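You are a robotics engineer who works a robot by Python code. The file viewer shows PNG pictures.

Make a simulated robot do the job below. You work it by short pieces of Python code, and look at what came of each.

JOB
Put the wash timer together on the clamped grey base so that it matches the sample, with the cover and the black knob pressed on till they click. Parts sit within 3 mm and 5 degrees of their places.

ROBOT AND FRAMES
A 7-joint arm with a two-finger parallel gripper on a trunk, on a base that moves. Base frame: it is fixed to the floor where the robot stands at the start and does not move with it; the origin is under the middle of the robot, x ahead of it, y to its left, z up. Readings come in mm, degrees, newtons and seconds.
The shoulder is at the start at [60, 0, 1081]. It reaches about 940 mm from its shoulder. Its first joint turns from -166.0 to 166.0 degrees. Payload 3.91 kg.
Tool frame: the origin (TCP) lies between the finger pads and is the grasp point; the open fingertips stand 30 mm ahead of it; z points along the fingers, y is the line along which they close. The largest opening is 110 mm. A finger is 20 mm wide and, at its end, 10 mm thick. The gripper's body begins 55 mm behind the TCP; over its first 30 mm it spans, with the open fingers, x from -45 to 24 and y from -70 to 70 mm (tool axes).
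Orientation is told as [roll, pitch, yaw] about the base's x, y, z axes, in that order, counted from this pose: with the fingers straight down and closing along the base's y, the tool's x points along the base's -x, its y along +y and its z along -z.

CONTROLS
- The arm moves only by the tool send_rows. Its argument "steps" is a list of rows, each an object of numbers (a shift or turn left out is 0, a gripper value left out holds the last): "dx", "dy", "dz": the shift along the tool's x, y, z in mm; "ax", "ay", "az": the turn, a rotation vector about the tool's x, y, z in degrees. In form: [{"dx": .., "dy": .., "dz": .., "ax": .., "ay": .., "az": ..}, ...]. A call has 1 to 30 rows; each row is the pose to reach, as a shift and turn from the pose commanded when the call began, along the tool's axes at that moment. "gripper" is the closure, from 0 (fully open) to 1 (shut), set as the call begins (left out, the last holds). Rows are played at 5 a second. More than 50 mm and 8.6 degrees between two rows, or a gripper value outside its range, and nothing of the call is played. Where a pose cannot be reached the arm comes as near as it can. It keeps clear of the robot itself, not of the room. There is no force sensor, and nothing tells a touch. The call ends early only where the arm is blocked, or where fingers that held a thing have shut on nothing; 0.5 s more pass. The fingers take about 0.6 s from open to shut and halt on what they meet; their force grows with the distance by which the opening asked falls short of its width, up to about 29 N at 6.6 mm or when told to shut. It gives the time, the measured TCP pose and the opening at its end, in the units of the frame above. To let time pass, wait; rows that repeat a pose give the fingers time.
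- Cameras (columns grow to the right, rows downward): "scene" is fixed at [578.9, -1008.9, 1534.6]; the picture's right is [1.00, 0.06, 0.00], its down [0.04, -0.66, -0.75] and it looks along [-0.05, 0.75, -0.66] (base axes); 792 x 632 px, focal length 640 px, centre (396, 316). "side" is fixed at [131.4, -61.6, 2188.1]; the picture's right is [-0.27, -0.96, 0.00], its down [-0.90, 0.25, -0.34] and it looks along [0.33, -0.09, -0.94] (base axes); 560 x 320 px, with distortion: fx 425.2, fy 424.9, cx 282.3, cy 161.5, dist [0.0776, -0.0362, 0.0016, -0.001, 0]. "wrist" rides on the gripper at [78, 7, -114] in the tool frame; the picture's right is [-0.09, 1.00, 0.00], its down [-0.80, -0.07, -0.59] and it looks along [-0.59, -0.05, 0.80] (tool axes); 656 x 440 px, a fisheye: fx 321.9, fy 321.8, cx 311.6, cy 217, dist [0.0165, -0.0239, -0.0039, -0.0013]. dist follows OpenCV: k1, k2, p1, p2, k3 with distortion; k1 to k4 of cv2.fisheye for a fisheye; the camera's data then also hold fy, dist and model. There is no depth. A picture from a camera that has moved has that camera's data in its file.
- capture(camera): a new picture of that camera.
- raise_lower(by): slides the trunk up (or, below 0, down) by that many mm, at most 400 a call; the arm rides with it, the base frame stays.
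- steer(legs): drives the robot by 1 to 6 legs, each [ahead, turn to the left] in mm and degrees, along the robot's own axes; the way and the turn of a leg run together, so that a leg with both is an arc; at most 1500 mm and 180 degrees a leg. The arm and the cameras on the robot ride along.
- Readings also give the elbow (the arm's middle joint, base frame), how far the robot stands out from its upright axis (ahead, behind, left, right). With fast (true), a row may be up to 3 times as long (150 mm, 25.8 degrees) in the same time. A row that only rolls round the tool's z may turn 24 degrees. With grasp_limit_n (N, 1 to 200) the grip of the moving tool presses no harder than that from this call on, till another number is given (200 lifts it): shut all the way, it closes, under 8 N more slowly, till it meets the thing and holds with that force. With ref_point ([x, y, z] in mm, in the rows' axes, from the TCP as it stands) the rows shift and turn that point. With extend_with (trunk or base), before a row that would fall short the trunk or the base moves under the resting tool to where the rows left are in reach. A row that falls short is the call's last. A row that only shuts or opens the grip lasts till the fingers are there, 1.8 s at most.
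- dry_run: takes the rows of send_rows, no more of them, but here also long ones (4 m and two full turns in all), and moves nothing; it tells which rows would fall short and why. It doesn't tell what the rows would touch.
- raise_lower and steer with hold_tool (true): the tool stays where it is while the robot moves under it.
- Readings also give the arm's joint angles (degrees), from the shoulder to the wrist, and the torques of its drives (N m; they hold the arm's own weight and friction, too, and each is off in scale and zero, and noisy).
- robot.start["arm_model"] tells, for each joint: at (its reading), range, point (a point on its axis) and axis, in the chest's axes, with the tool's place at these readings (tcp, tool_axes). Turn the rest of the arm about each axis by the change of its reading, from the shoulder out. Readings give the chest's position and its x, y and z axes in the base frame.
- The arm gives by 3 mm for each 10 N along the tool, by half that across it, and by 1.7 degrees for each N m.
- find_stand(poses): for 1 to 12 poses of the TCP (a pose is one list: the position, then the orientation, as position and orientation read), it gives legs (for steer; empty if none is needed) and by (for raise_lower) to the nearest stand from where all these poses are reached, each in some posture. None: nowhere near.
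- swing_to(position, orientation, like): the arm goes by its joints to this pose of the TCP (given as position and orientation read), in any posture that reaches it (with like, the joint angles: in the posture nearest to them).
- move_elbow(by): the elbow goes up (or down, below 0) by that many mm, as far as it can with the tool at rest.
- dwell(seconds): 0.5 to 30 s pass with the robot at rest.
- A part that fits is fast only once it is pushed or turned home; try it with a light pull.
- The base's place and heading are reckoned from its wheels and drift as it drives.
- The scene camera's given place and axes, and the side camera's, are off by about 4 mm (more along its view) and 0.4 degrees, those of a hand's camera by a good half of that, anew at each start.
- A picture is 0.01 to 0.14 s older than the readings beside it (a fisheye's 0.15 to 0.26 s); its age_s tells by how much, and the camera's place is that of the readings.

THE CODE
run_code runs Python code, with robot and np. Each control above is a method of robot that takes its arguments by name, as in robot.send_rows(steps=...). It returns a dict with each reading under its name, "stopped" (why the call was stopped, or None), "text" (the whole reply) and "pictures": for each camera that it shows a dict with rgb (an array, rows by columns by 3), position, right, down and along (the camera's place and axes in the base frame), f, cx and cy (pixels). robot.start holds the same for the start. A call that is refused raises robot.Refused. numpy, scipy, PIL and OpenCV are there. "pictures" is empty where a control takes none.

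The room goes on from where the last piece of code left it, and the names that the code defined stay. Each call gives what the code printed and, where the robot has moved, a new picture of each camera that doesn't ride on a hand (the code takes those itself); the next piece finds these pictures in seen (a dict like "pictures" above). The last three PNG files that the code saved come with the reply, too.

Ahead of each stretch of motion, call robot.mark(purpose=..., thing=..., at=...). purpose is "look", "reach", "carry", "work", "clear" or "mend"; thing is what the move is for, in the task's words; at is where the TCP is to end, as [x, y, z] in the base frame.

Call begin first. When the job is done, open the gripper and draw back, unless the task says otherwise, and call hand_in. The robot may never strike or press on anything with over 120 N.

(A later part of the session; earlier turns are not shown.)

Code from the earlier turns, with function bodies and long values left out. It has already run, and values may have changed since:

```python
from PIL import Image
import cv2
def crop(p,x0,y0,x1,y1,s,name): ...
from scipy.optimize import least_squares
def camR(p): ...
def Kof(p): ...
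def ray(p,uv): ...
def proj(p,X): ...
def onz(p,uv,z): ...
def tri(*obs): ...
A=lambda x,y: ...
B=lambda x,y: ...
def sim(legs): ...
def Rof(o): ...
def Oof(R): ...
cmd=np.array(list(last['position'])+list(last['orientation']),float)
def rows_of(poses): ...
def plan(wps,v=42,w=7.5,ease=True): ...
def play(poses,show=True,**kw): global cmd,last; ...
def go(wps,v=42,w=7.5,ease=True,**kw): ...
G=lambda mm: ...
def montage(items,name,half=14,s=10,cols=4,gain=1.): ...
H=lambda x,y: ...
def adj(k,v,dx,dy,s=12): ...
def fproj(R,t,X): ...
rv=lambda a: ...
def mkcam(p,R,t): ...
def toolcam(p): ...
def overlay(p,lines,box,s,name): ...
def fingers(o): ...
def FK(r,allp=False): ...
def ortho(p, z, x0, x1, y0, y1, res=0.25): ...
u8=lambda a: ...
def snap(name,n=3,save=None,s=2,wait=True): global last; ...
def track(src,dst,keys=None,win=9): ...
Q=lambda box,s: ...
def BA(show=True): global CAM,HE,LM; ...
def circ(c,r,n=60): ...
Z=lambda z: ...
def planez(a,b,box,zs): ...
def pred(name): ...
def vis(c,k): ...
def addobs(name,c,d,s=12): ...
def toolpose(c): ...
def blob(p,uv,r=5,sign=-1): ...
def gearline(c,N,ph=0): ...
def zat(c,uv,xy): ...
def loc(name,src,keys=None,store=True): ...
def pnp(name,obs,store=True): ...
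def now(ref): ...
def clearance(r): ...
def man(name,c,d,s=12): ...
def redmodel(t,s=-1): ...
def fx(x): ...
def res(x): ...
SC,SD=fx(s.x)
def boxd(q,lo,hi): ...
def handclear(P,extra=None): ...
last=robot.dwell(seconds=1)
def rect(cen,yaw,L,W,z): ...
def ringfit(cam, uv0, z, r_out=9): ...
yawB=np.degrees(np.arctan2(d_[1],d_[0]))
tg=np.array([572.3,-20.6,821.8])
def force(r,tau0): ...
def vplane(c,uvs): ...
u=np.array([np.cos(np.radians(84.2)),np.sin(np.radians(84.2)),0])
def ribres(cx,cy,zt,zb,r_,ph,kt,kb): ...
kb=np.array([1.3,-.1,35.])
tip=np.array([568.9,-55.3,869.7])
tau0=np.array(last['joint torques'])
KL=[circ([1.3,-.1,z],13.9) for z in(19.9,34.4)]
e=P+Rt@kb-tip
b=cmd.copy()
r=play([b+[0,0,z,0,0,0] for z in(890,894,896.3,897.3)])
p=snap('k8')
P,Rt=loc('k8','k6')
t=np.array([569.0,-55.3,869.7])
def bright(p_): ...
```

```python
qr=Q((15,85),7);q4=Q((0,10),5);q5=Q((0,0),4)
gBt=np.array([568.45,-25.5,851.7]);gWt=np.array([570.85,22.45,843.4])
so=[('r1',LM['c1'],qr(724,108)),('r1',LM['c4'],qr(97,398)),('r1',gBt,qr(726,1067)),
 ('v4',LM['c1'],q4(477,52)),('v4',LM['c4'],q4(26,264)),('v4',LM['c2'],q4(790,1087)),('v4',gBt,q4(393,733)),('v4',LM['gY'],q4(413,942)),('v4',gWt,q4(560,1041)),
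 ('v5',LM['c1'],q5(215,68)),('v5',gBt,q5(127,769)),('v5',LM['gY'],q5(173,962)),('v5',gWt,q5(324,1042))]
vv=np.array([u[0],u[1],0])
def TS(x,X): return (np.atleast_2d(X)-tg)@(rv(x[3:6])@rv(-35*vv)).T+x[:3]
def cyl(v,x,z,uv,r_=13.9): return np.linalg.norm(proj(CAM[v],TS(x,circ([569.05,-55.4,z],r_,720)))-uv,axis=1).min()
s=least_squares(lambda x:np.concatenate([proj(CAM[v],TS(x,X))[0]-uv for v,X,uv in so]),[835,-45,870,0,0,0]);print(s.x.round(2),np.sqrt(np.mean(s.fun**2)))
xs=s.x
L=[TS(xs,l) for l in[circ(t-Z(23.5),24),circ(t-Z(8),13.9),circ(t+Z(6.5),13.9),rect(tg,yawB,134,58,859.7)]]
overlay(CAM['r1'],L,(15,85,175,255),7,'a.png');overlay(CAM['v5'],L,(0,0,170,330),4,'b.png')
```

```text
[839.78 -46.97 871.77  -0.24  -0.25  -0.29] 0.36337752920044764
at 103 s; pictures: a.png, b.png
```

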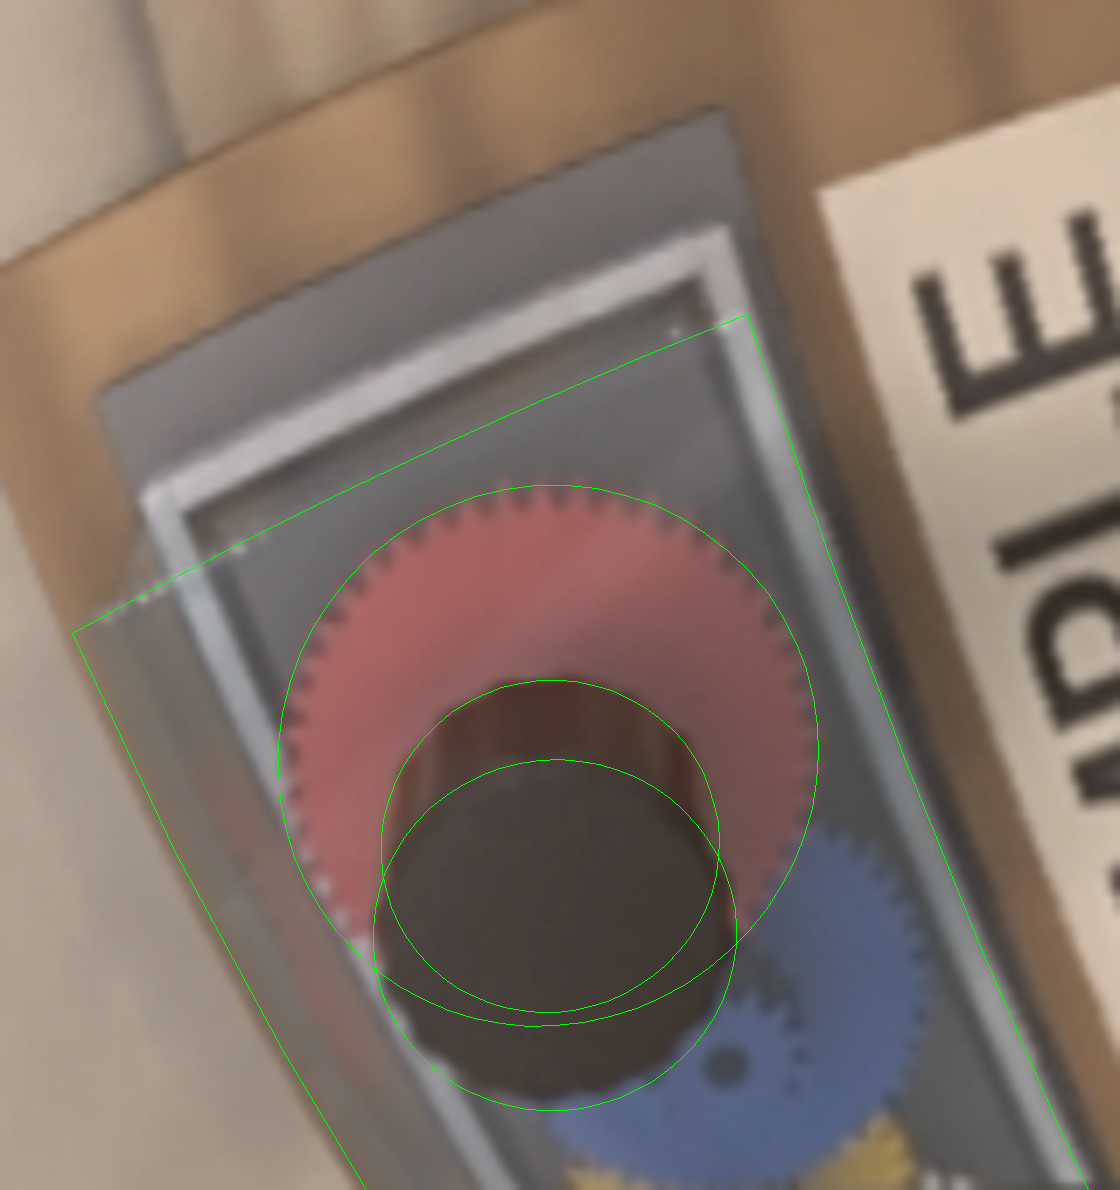

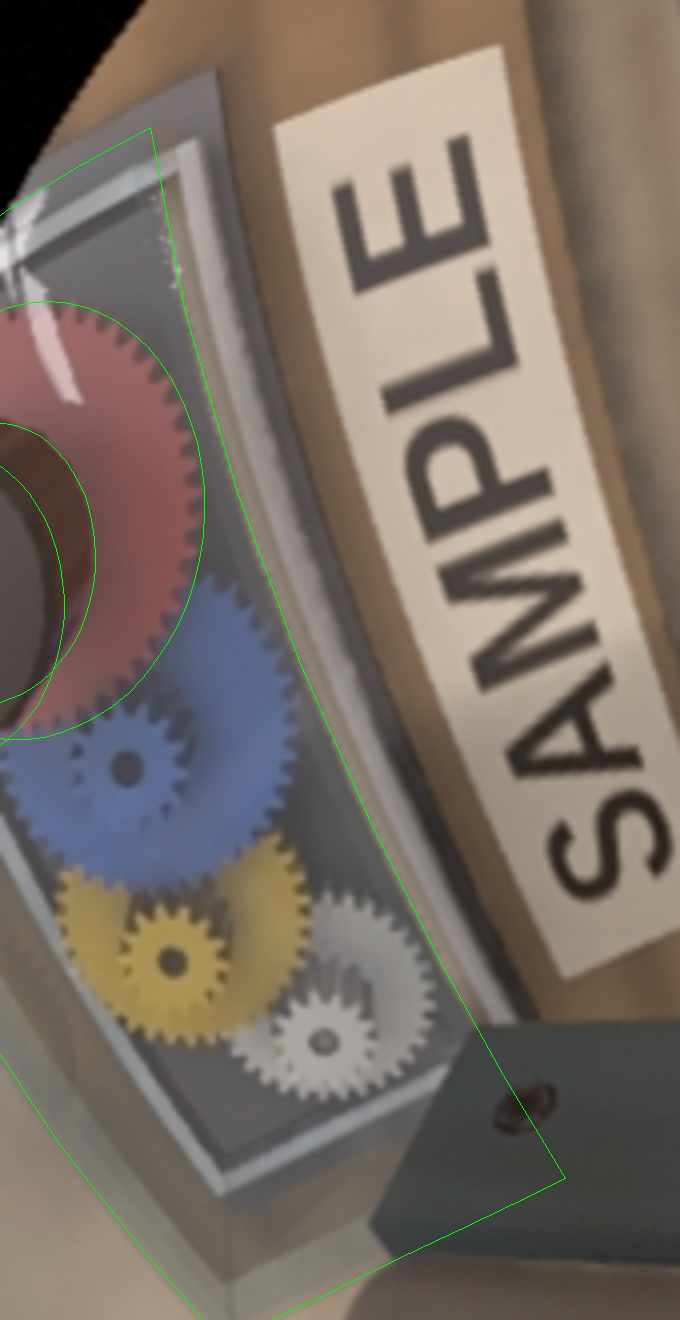

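```python
robot.mark(purpose='mend',thing='black knob',at=[568.7,-54.2,893])
b=cmd.copy();b[2]=0
r=play([b+[0,0,z,0,0,0] for z in(902,908,911,908,905)])
p=snap('k9');P,Rt=loc('k9','k5');kb=np.array([1.3,-.1,31.6]);e=P+Rt@kb-tip;print('knob-tip',e)
tau0=np.array(last['joint torques'])
assert np.hypot(*e[:2])<1.3
b[:2]-=e[:2]*.7
r=play([b+[0,0,z,0,0,0] for z in(903.5,901,898,895,893,892.3)])
print('force on hand',force(r,tau0))
p=snap('k10',wait=False);P,Rt=loc('k10','k7');e=P+Rt@kb-tip;print('knob-tip',e)
ML=[circ(t-Z(23.5),24),circ(t-Z(8),13.9),circ(t+Z(6.5),13.9),rect(tg,yawB,134,58,859.7)]
overlay(CAM['k10'],ML,(235,60,395,245),6,'a.png')
```

```text
cmd [566.75 -53.37 905.     0.     0.    84.4 ] rows 5 stopped None
   {'t': 103.9, 'position': [569.2, -55.3, 904.1], 'orientation': [-0.2, -0.1, 84.5], 'opening': 27.0, 'joint angles': [-33.8, 37.8, 17.1, 124.7, -30.0, 21.2, -15.0], 'joint torques': [-0.76, -12.27, 2.42, -3.39, -0.18, -0.05, 0.1], 'elbow': [494.0, -194.7, 1422.5], 'chest position': [207.9, -320.0, 1144.4]}
   settled [569.2, -55.4, 904.1] [-0.2, -0.1, 84.5] 27.0 [-0.32, -12.79, 2.67, -3.42, -0.11, 0.08, 0.04]
k9 tool [568.34 -54.51 904.22] [-0.22 -0.11 84.57] corr [-0.67  0.09  0.23  0.    0.02  0.01] {'c1': 0.3, 'c4': 0.5, 'lab': 0.0, 'lab2': 0.1, 'k3': 0.6, 'k4': 0.4, 'gY': 0.2}
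knob-tip [-0.45394645 -0.45860236  2.92184544]
cmd [567.07 -53.05 892.3    0.     0.    84.4 ] rows 6 stopped None
   {'t': 105.9, 'position': [568.4, -53.7, 892.5], 'orientation': [-0.2, -0.1, 84.5], 'opening': 27.0, 'joint angles': [-34.8, 39.3, 15.9, 124.2, -30.7, 20.0, -14.3], 'joint torques': [-0.99, -12.0, 2.11, -3.26, -0.13, 0.06, 0.09], 'elbow': [497.3, -189.9, 1416.1], 'chest position': [207.7, -320.2, 1144.5]}
force on hand [-0.1 -0.1  2.2]
k10 tool [568.93 -53.49 894.01] [-0.24 -0.18 84.55] corr [ 0.05 -0.4   0.53 -0.01  0.   -0.01] {'c1': 0.6, 'c4': 0.4, 'lab': 0.1, 'k3': 0.4, 'k4': 0.7, 'gY': 0.2}
knob-tip [ 0.15206195  0.58777976 -7.29366781]
at 106 s; pictures: scene, side, a.png
```

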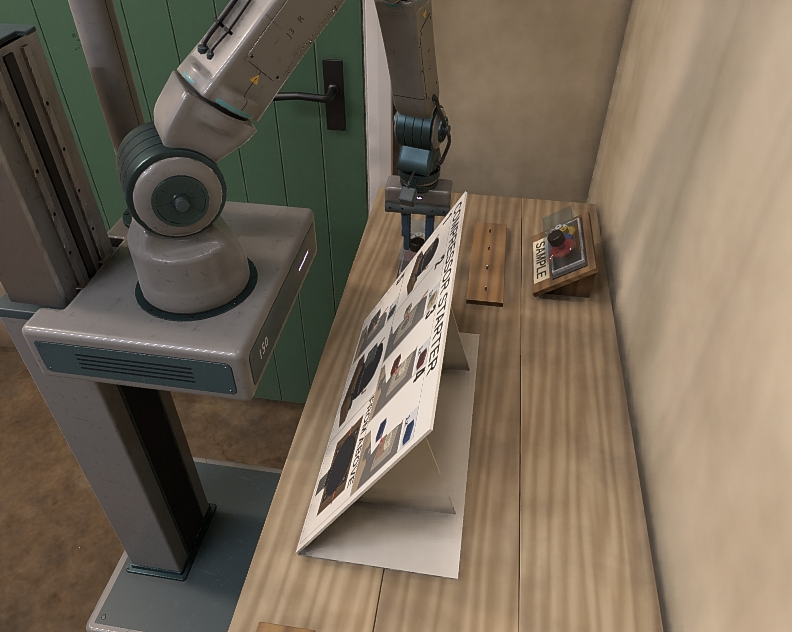

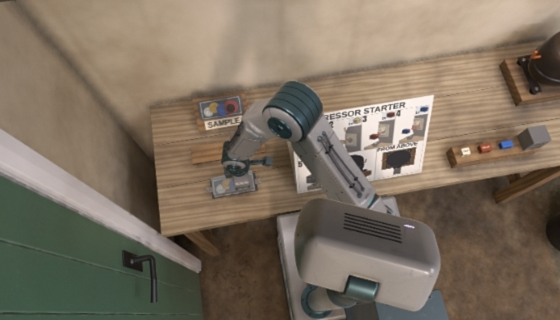

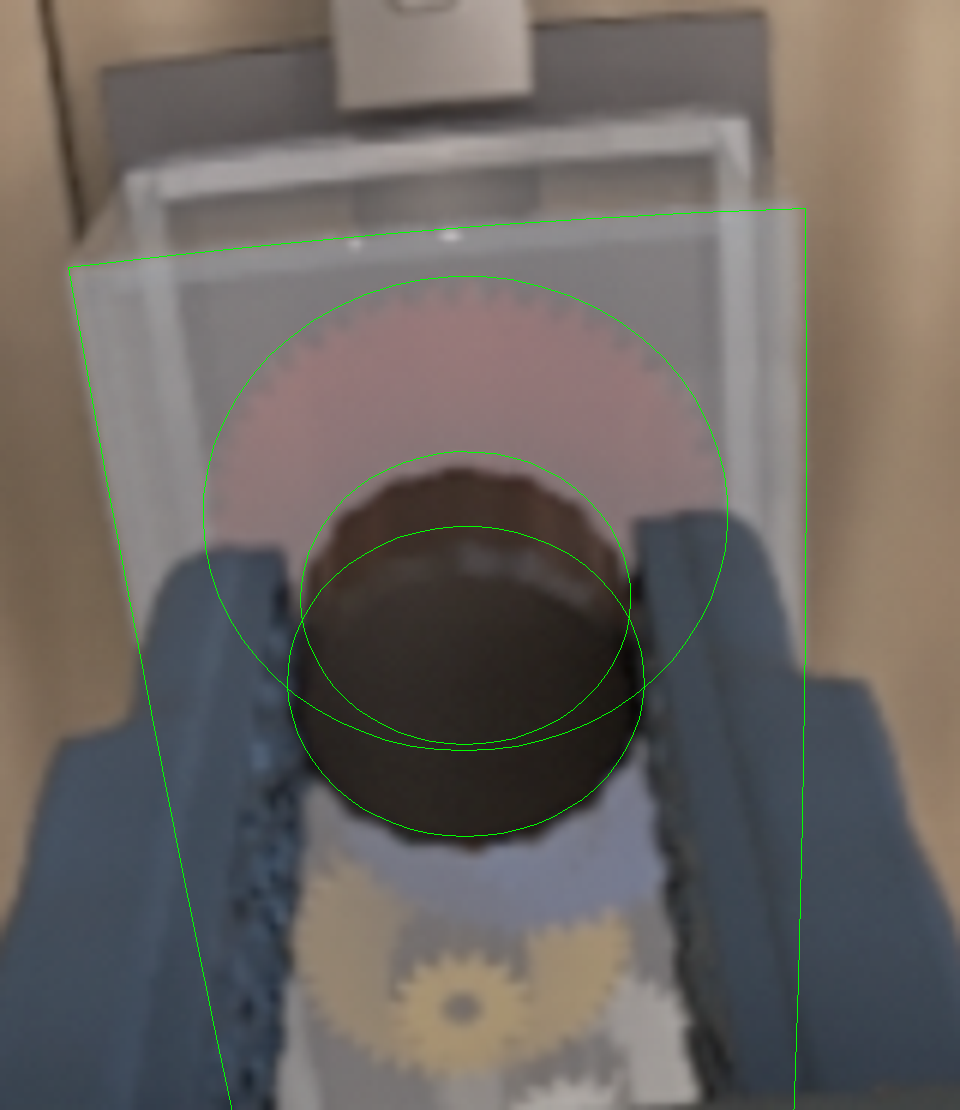

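```python
robot.mark(purpose='mend',thing='black knob',at=[569,-55.3,906.5])
r=play([cmd],gripper=G(38),show=False)
p=snap('k11',wait=False);P,Rt=loc('k11','k10')
overlay(CAM['k11'],ML,(235,60,395,245),6,'a.png')
b=cmd.copy();b[2]=0;b[1]-=1.2
r=play([b+[0,0,z,0,0,0] for z in(900,910,914)])
r=play([cmd],gripper=1)
tau0=np.array(last['joint torques'])
robot.mark(purpose='work',thing='black knob',at=[569,-55.3,906.5])
r=play([b+[0,0,z,0,0,0] for z in(910.5,907.5,905)]);print('force on hand',force(r,tau0))
p=snap('k12',wait=False);P,Rt=loc('k12','k5')
r=play([b+[0,0,z,0,0,0] for z in(902,899,896,894)]);print('force on hand',force(r,tau0))
p=snap('k13',wait=False);P,Rt=loc('k13','k5')
overlay(CAM['k12'],ML,(235,60,395,245),6,'b.png');overlay(CAM['k13'],ML,(235,60,395,245),6,'c.png')
```

```text
k11 tool [568.91 -54.07 892.65] [-0.27 -0.05 84.49] corr [-0.71 -0.06  0.39  0.02  0.1  -0.05] {'c1': 0.5, 'c4': 0.4, 'lab': 0.2, 'k3': 0.3, 'k4': 0.6, 'gY': 0.3}
cmd [567.07 -54.25 914.     0.     0.    84.4 ] rows 3 stopped None
   {'t': 107.4, 'position': [569.6, -56.2, 914.1], 'orientation': [-0.2, -0.1, 84.5], 'opening': 38.1, 'joint angles': [-32.7, 36.5, 18.2, 124.9, -29.3, 22.5, -15.8], 'joint torques': [-0.13, -12.44, 2.9, -3.36, -0.08, 0.1, 0.02], 'elbow': [490.5, -204.2, 1430.1], 'chest position': [207.9, -320.1, 1144.4]}
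cmd [567.07 -54.25 914.     0.     0.    84.4 ] rows 1 stopped None
   {'t': 108.0, 'position': [569.5, -56.0, 914.1], 'orientation': [-0.2, 0.0, 84.5], 'opening': 0.0, 'joint angles': [-32.7, 36.5, 18.2, 124.9, -29.3, 22.5, -15.8], 'joint torques': [-0.46, -12.48, 2.7, -3.8, -0.16, 0.06, 0.08], 'elbow': [490.5, -204.2, 1430.1], 'chest position': [207.9, -320.0, 1144.4]}
cmd [567.07 -54.25 905.     0.     0.    84.4 ] rows 3 stopped None
   {'t': 108.8, 'position': [566.9, -55.7, 909.9], 'orientation': [-0.3, -0.3, 84.5], 'opening': 0.0, 'joint angles': [-33.2, 37.1, 17.7, 124.7, -29.7, 21.9, -15.5], 'joint torques': [0.05, -8.44, 1.49, -1.05, -0.19, -0.27, 0.09], 'elbow': [493.2, -199.8, 1425.6], 'chest position': [206.4, -320.9, 1144.2]}
force on hand [-0.1 -0.2 12.7]
k12 tool [568.62 -55.08 909.99] [-0.35 -0.15 84.53] corr [ 0.34  0.08 -0.71 -0.04 -0.06  0.03] {'c1': 0.2, 'c4': 0.6, 'lab': 0.3, 'lab2': 0.1, 'k3': 0.6, 'k4': 0.6, 'gY': 24.3}
cmd [567.07 -54.25 894.     0.     0.    84.4 ] rows 4 stopped None
   {'t': 109.8, 'position': [566.8, -55.6, 909.7], 'orientation': [-0.5, -0.2, 84.4], 'opening': 0.0, 'joint angles': [-33.4, 37.3, 17.5, 124.5, -29.8, 21.8, -15.3], 'joint torques': [-1.69, 0.07, -0.49, 2.1, -0.13, -0.95, 0.13], 'elbow': [491.9, -198.7, 1424.7], 'chest position': [205.9, -321.8, 1144.7]}
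force on hand [-0.4 -2.8 36.7]
k13 tool [568.49 -55.04 909.42] [-0.62 -0.19 84.57] corr [ 0.64  0.1  -0.29 -0.03 -0.04 -0.03] {'c1': 0.6, 'c4': 0.7, 'lab': 0.1, 'lab2': 0.1, 'k3': 0.4, 'k4': 0.1, 'gY': 24.7}
at 110 s; pictures: scene, side, a.png, b.png, c.png
```

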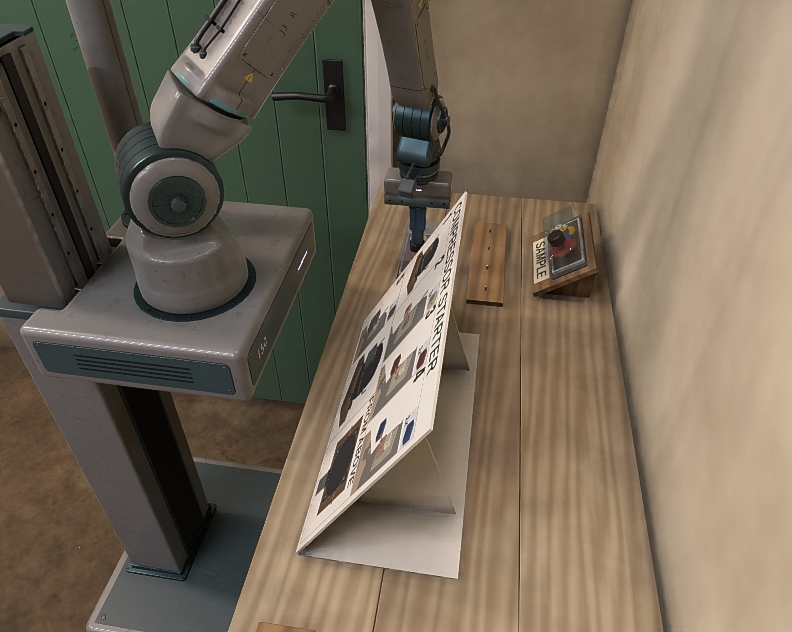

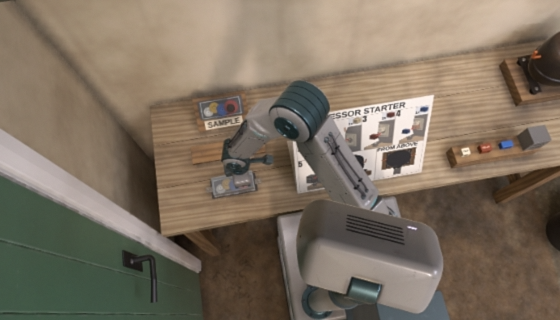

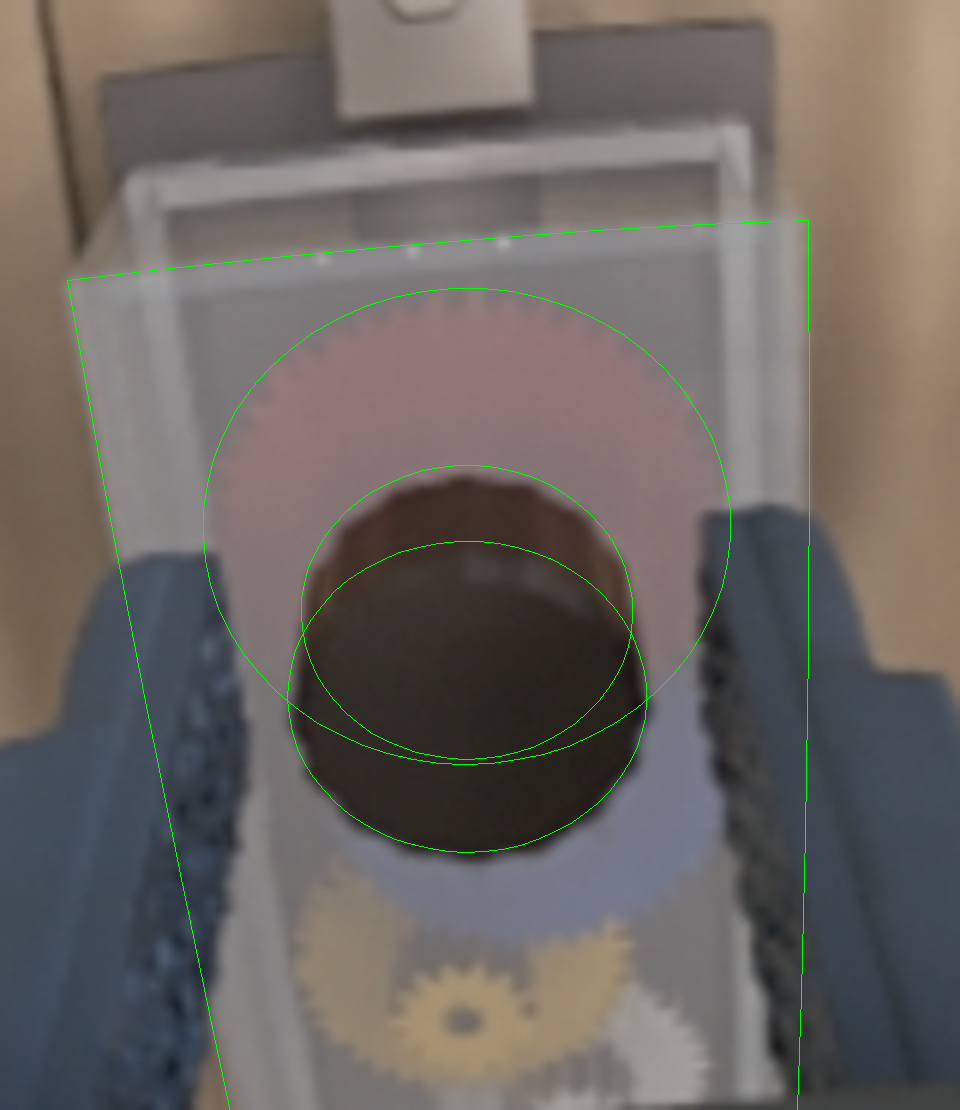

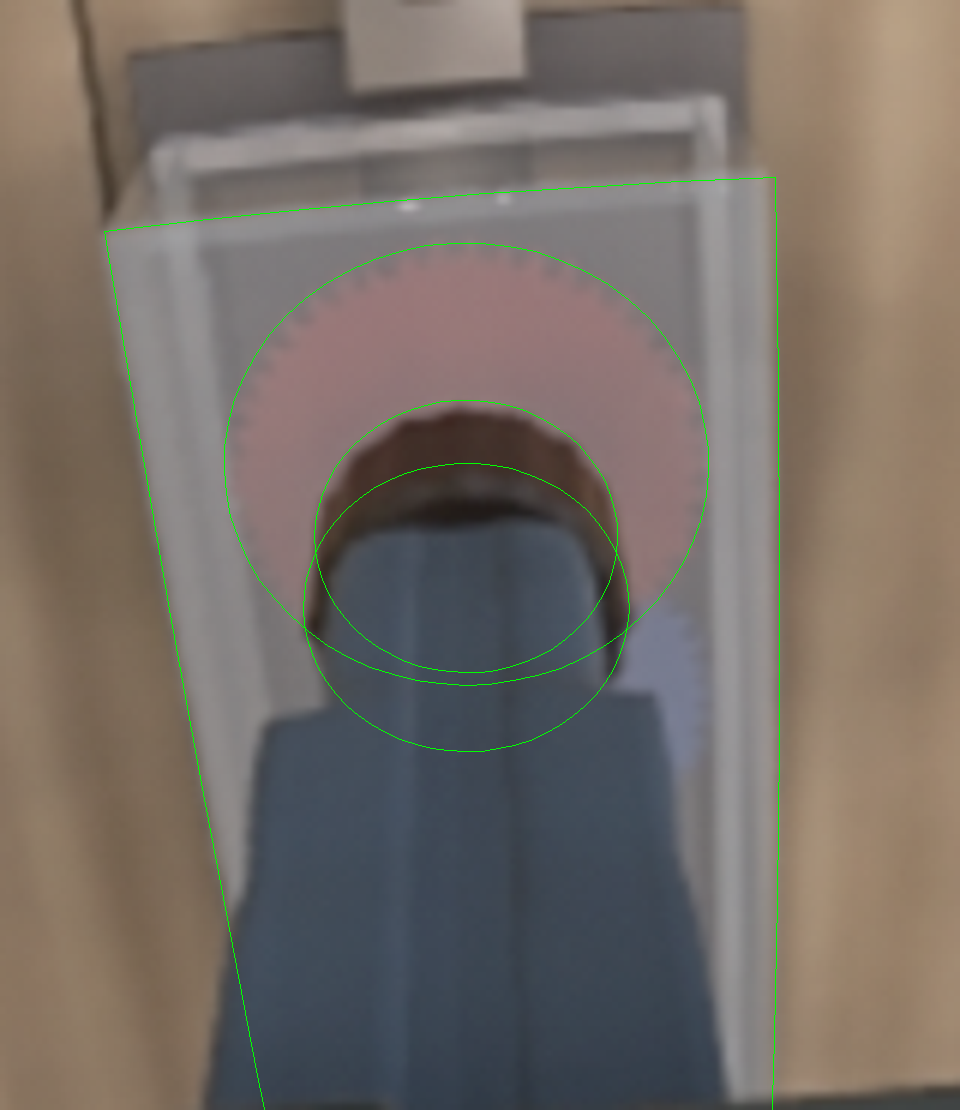

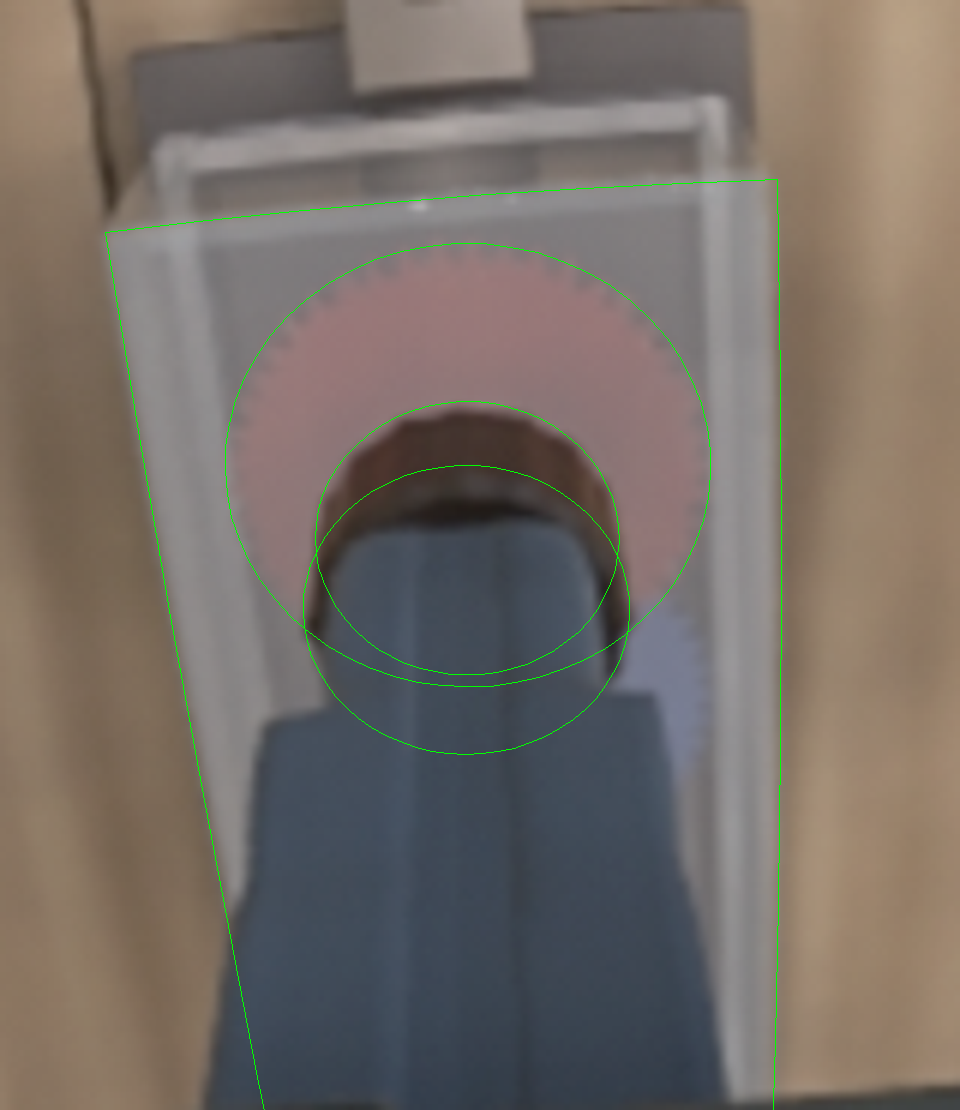

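```python
RS=rv(xs[3:6])@rv(-35*vv)
def samplecam(c_): return mkcam(c_,camR(c_)@RS,RS.T@(c_['position']-xs[:3])+tg)
def topview(c_,z,half=20,res=.1,gam=.6):
    ys=np.arange(-half,half,res);Xo,Yo=np.meshgrid(-ys,ys)
    uv=proj(c_,np.c_[569.05+Xo.ravel(),-55.4+Yo.ravel(),np.full(Xo.size,z)]).reshape(*Xo.shape,2).astype(np.float32)
    a=cv2.remap(c_.get('rgbf',c_['rgb']).astype(np.float32),uv[...,0],uv[...,1],cv2.INTER_CUBIC);a=u8(300*(np.clip(a,0,255)/255)**gam)
    n_=int(half/res);cv2.circle(a,(n_,n_),int(13.9/res),(0,255,0),1);return a
scf=dict(SC);scf['rgbf']=np.mean([robot.capture(camera='scene')['pictures']['scene']['rgb'].astype(float) for i in range(6)],0);scf['rgb']=u8(scf['rgbf'])
cams=[samplecam(CAM[v]) for v in('v4','r1','r2')]+[samplecam(scf)]
for c_ in cams+[CAM['k11']]:
    d=c_['position']-[569,-55.4,877];print('parallax per mm of height',(d[:2]/d[2]).round(2))
Image.fromarray(np.vstack([np.hstack([topview(c_,z) for c_ in cams]) for z in(876.2,861.7)])).save('a.png')
Image.fromarray(np.vstack([np.hstack([topview(CAM[v],z) for v in('k7','k11','k12','k13')]) for z in(876.2,861.7)])).save('b.png')
overlay(samplecam(scf),ML,(535,205,600,285),14,'c.png')
```

```text
parallax per mm of height [-0.22 -0.1 ]
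parallax per mm of height [-0.25 -0.47]
parallax per mm of height [-0.42 -0.55]
parallax per mm of height [ 0.26 -1.7 ]
parallax per mm of height [-0.1  -0.57]
at 110 s; pictures: a.png, b.png, c.png
```

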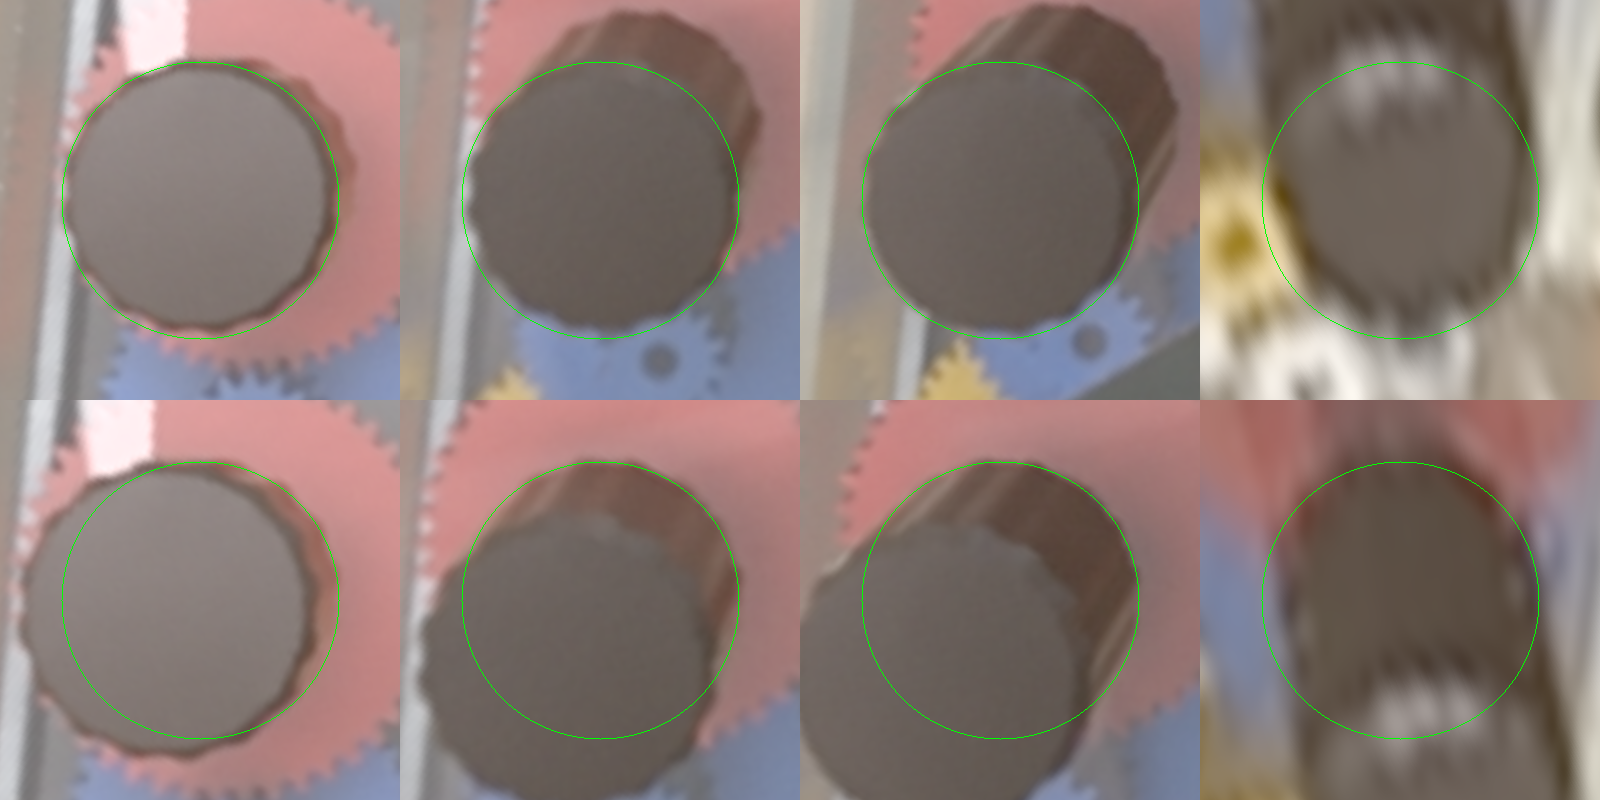

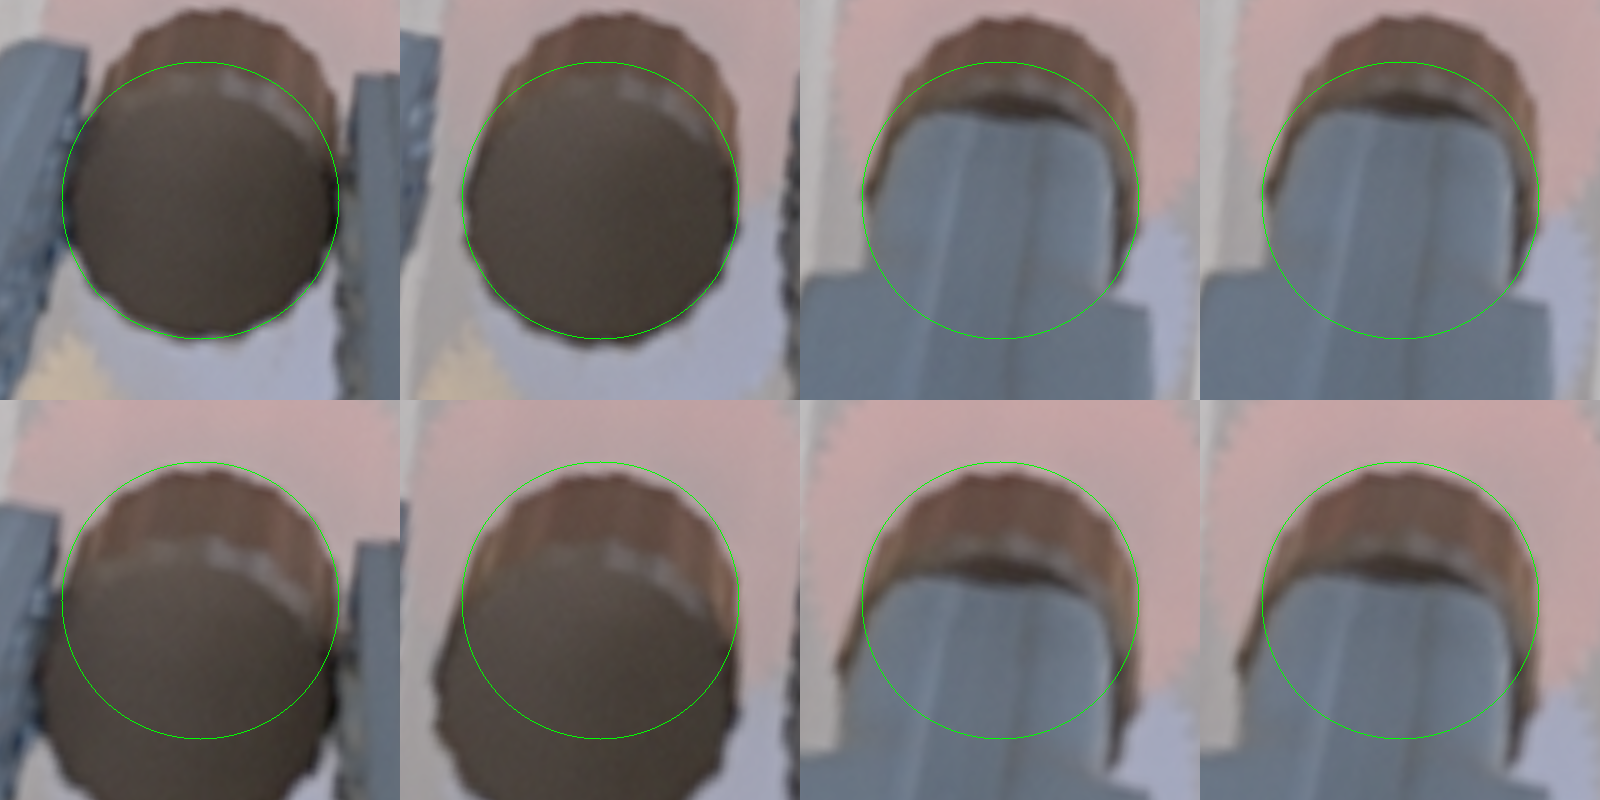

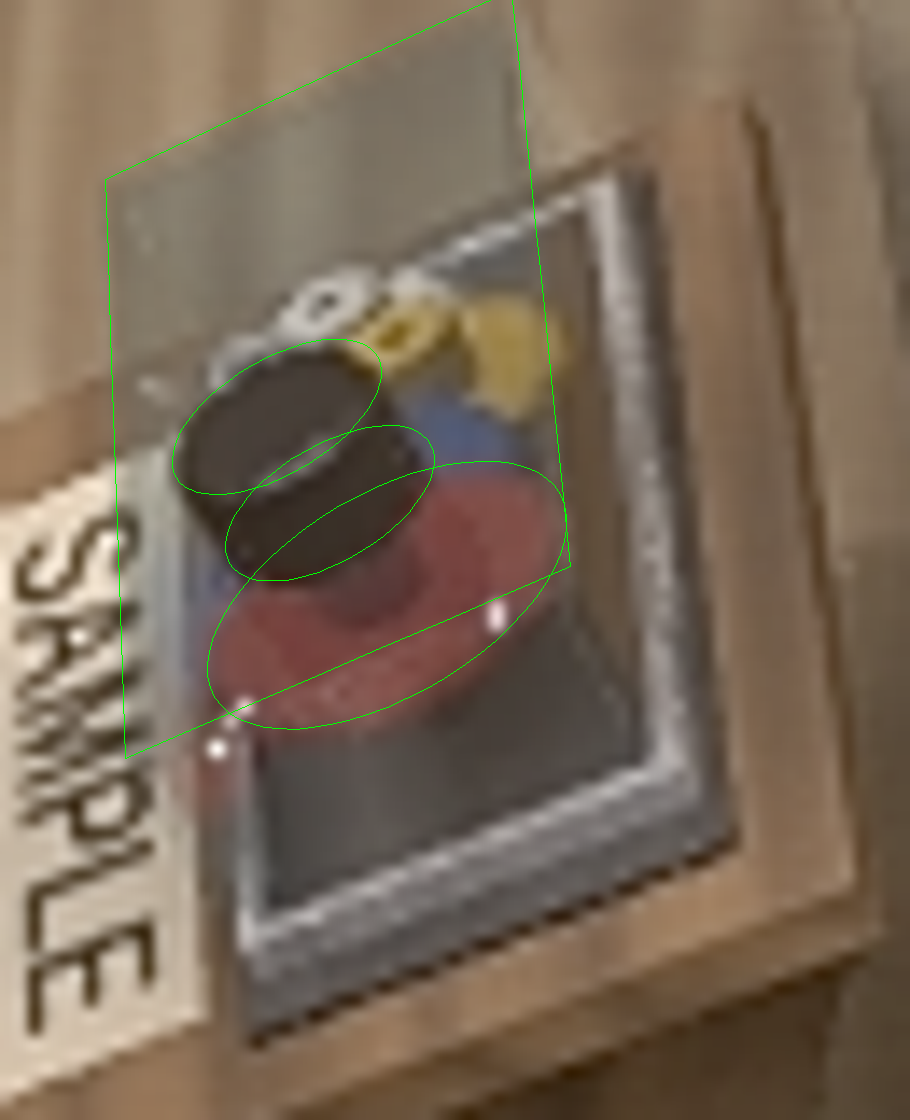

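```python
robot.mark(purpose='work',thing='black knob',at=[569,-55,896])
b=cmd.copy();b[2]=0
r=play([b+[0,0,z,0,0,0] for z in(902,910,913.5)],show=False)
r=play([cmd],gripper=G(38))
p=snap('k14',wait=False);P,Rt=loc('k14','k4')
b[:2]+=(np.array([569,-55.2])-P[:2])*.7
r=play([b+[0,0,z,0,0,0] for z in(908,900,896)])
r=play([cmd],gripper=1)
tau0=np.array(last['joint torques'])
p=snap('k15',wait=False);P,Rt=loc('k15','k8')
r=play([b+[0,0,z,0,0,0] for z in(897.2,898.4)])
p=snap('k16');print('force on hand',force(last,tau0));P,Rt=loc('k16','k8')
for v,f in(('k14','a.png'),('k15','b.png'),('k16','c.png')): overlay(CAM[v],ML,(235,60,395,245),6,f)
```

```text
cmd [567.07 -54.25 913.5    0.     0.    84.4 ] rows 1 stopped None
   {'t': 111.3, 'position': [568.8, -54.3, 914.3], 'orientation': [-0.2, -0.1, 84.5], 'opening': 38.1, 'joint angles': [-32.9, 36.6, 18.1, 124.8, -29.3, 22.5, -15.7], 'joint torques': [-0.59, -12.54, 2.56, -3.84, -0.11, 0.06, 0.08], 'elbow': [490.4, -200.5, 1428.4], 'chest position': [208.3, -320.4, 1144.9]}
k14 tool [568.62 -54.43 913.53] [-0.3  -0.06 84.51] corr [-0.12 -0.4  -0.27 -0.01  0.02 -0.01] {'c1': 0.2, 'c4': 0.5, 'lab': 0.1, 'lab2': 0.1, 'k3': 0.4, 'k4': 0.4, 'gY': 0.1}
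cmd [567.34 -54.78 896.     0.     0.    84.4 ] rows 3 stopped None
   {'t': 112.4, 'position': [569.5, -55.6, 894.8], 'orientation': [-0.2, -0.1, 84.5], 'opening': 38.1, 'joint angles': [-34.7, 38.9, 16.0, 124.6, -30.7, 20.1, -14.4], 'joint torques': [-0.95, -13.05, 2.73, -2.94, -0.05, 0.12, 0.1], 'elbow': [497.8, -191.9, 1418.0], 'chest position': [208.4, -320.4, 1144.9]}
cmd [567.34 -54.78 896.     0.     0.    84.4 ] rows 1 stopped None
   {'t': 112.9, 'position': [569.3, -55.7, 895.0], 'orientation': [-0.2, -0.1, 84.5], 'opening': 26.8, 'joint angles': [-34.6, 38.9, 16.0, 124.6, -30.6, 20.1, -14.4], 'joint torques': [-1.25, -12.54, 2.43, -3.62, -0.11, 0.14, 0.12], 'elbow': [497.8, -191.9, 1418.0], 'chest position': [208.3, -320.5, 1144.9]}
k15 tool [568.37 -55.36 896.23] [-0.21 -0.01 84.56] corr [-0.34 -0.27  1.11 -0.01  0.01  0.1 ] {'c1': 0.9, 'c4': 0.1, 'lab': 0.2, 'lab2': 0.6, 'k3': 0.4, 'k4': 0.2, 'gY': 0.3}
cmd [567.34 -54.78 898.4    0.     0.    84.4 ] rows 2 stopped None
   {'t': 113.5, 'position': [568.3, -55.5, 897.0], 'orientation': [0.0, 0.1, 84.5], 'opening': 26.8, 'joint angles': [-34.1, 38.8, 16.5, 124.5, -30.4, 20.4, -14.9], 'joint torques': [0.95, -13.73, 2.1, -5.15, -0.19, -0.06, 0.02], 'elbow': [500.6, -191.6, 1416.4], 'chest position': [208.2, -320.3, 1144.8]}
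   settled [568.5, -55.3, 897.0] [0.1, 0.1, 84.5] 26.8 [-0.02, -14.0, 2.02, -5.72, -0.23, -0.31, 0.07]
force on hand [-3.4 -0.8 -1.6]
k16 tool [568.6  -55.19 897.43] [ 0.    0.12 84.54] corr [-0.6  -0.14  0.42  0.01  0.06  0.09] {'c1': 0.6, 'c4': 0.3, 'lab': 0.2, 'lab2': 0.5, 'k3': 0.5, 'k4': 0.4, 'gY': 0.4}
at 114 s; pictures: scene, side, a.png, b.png, c.png
```

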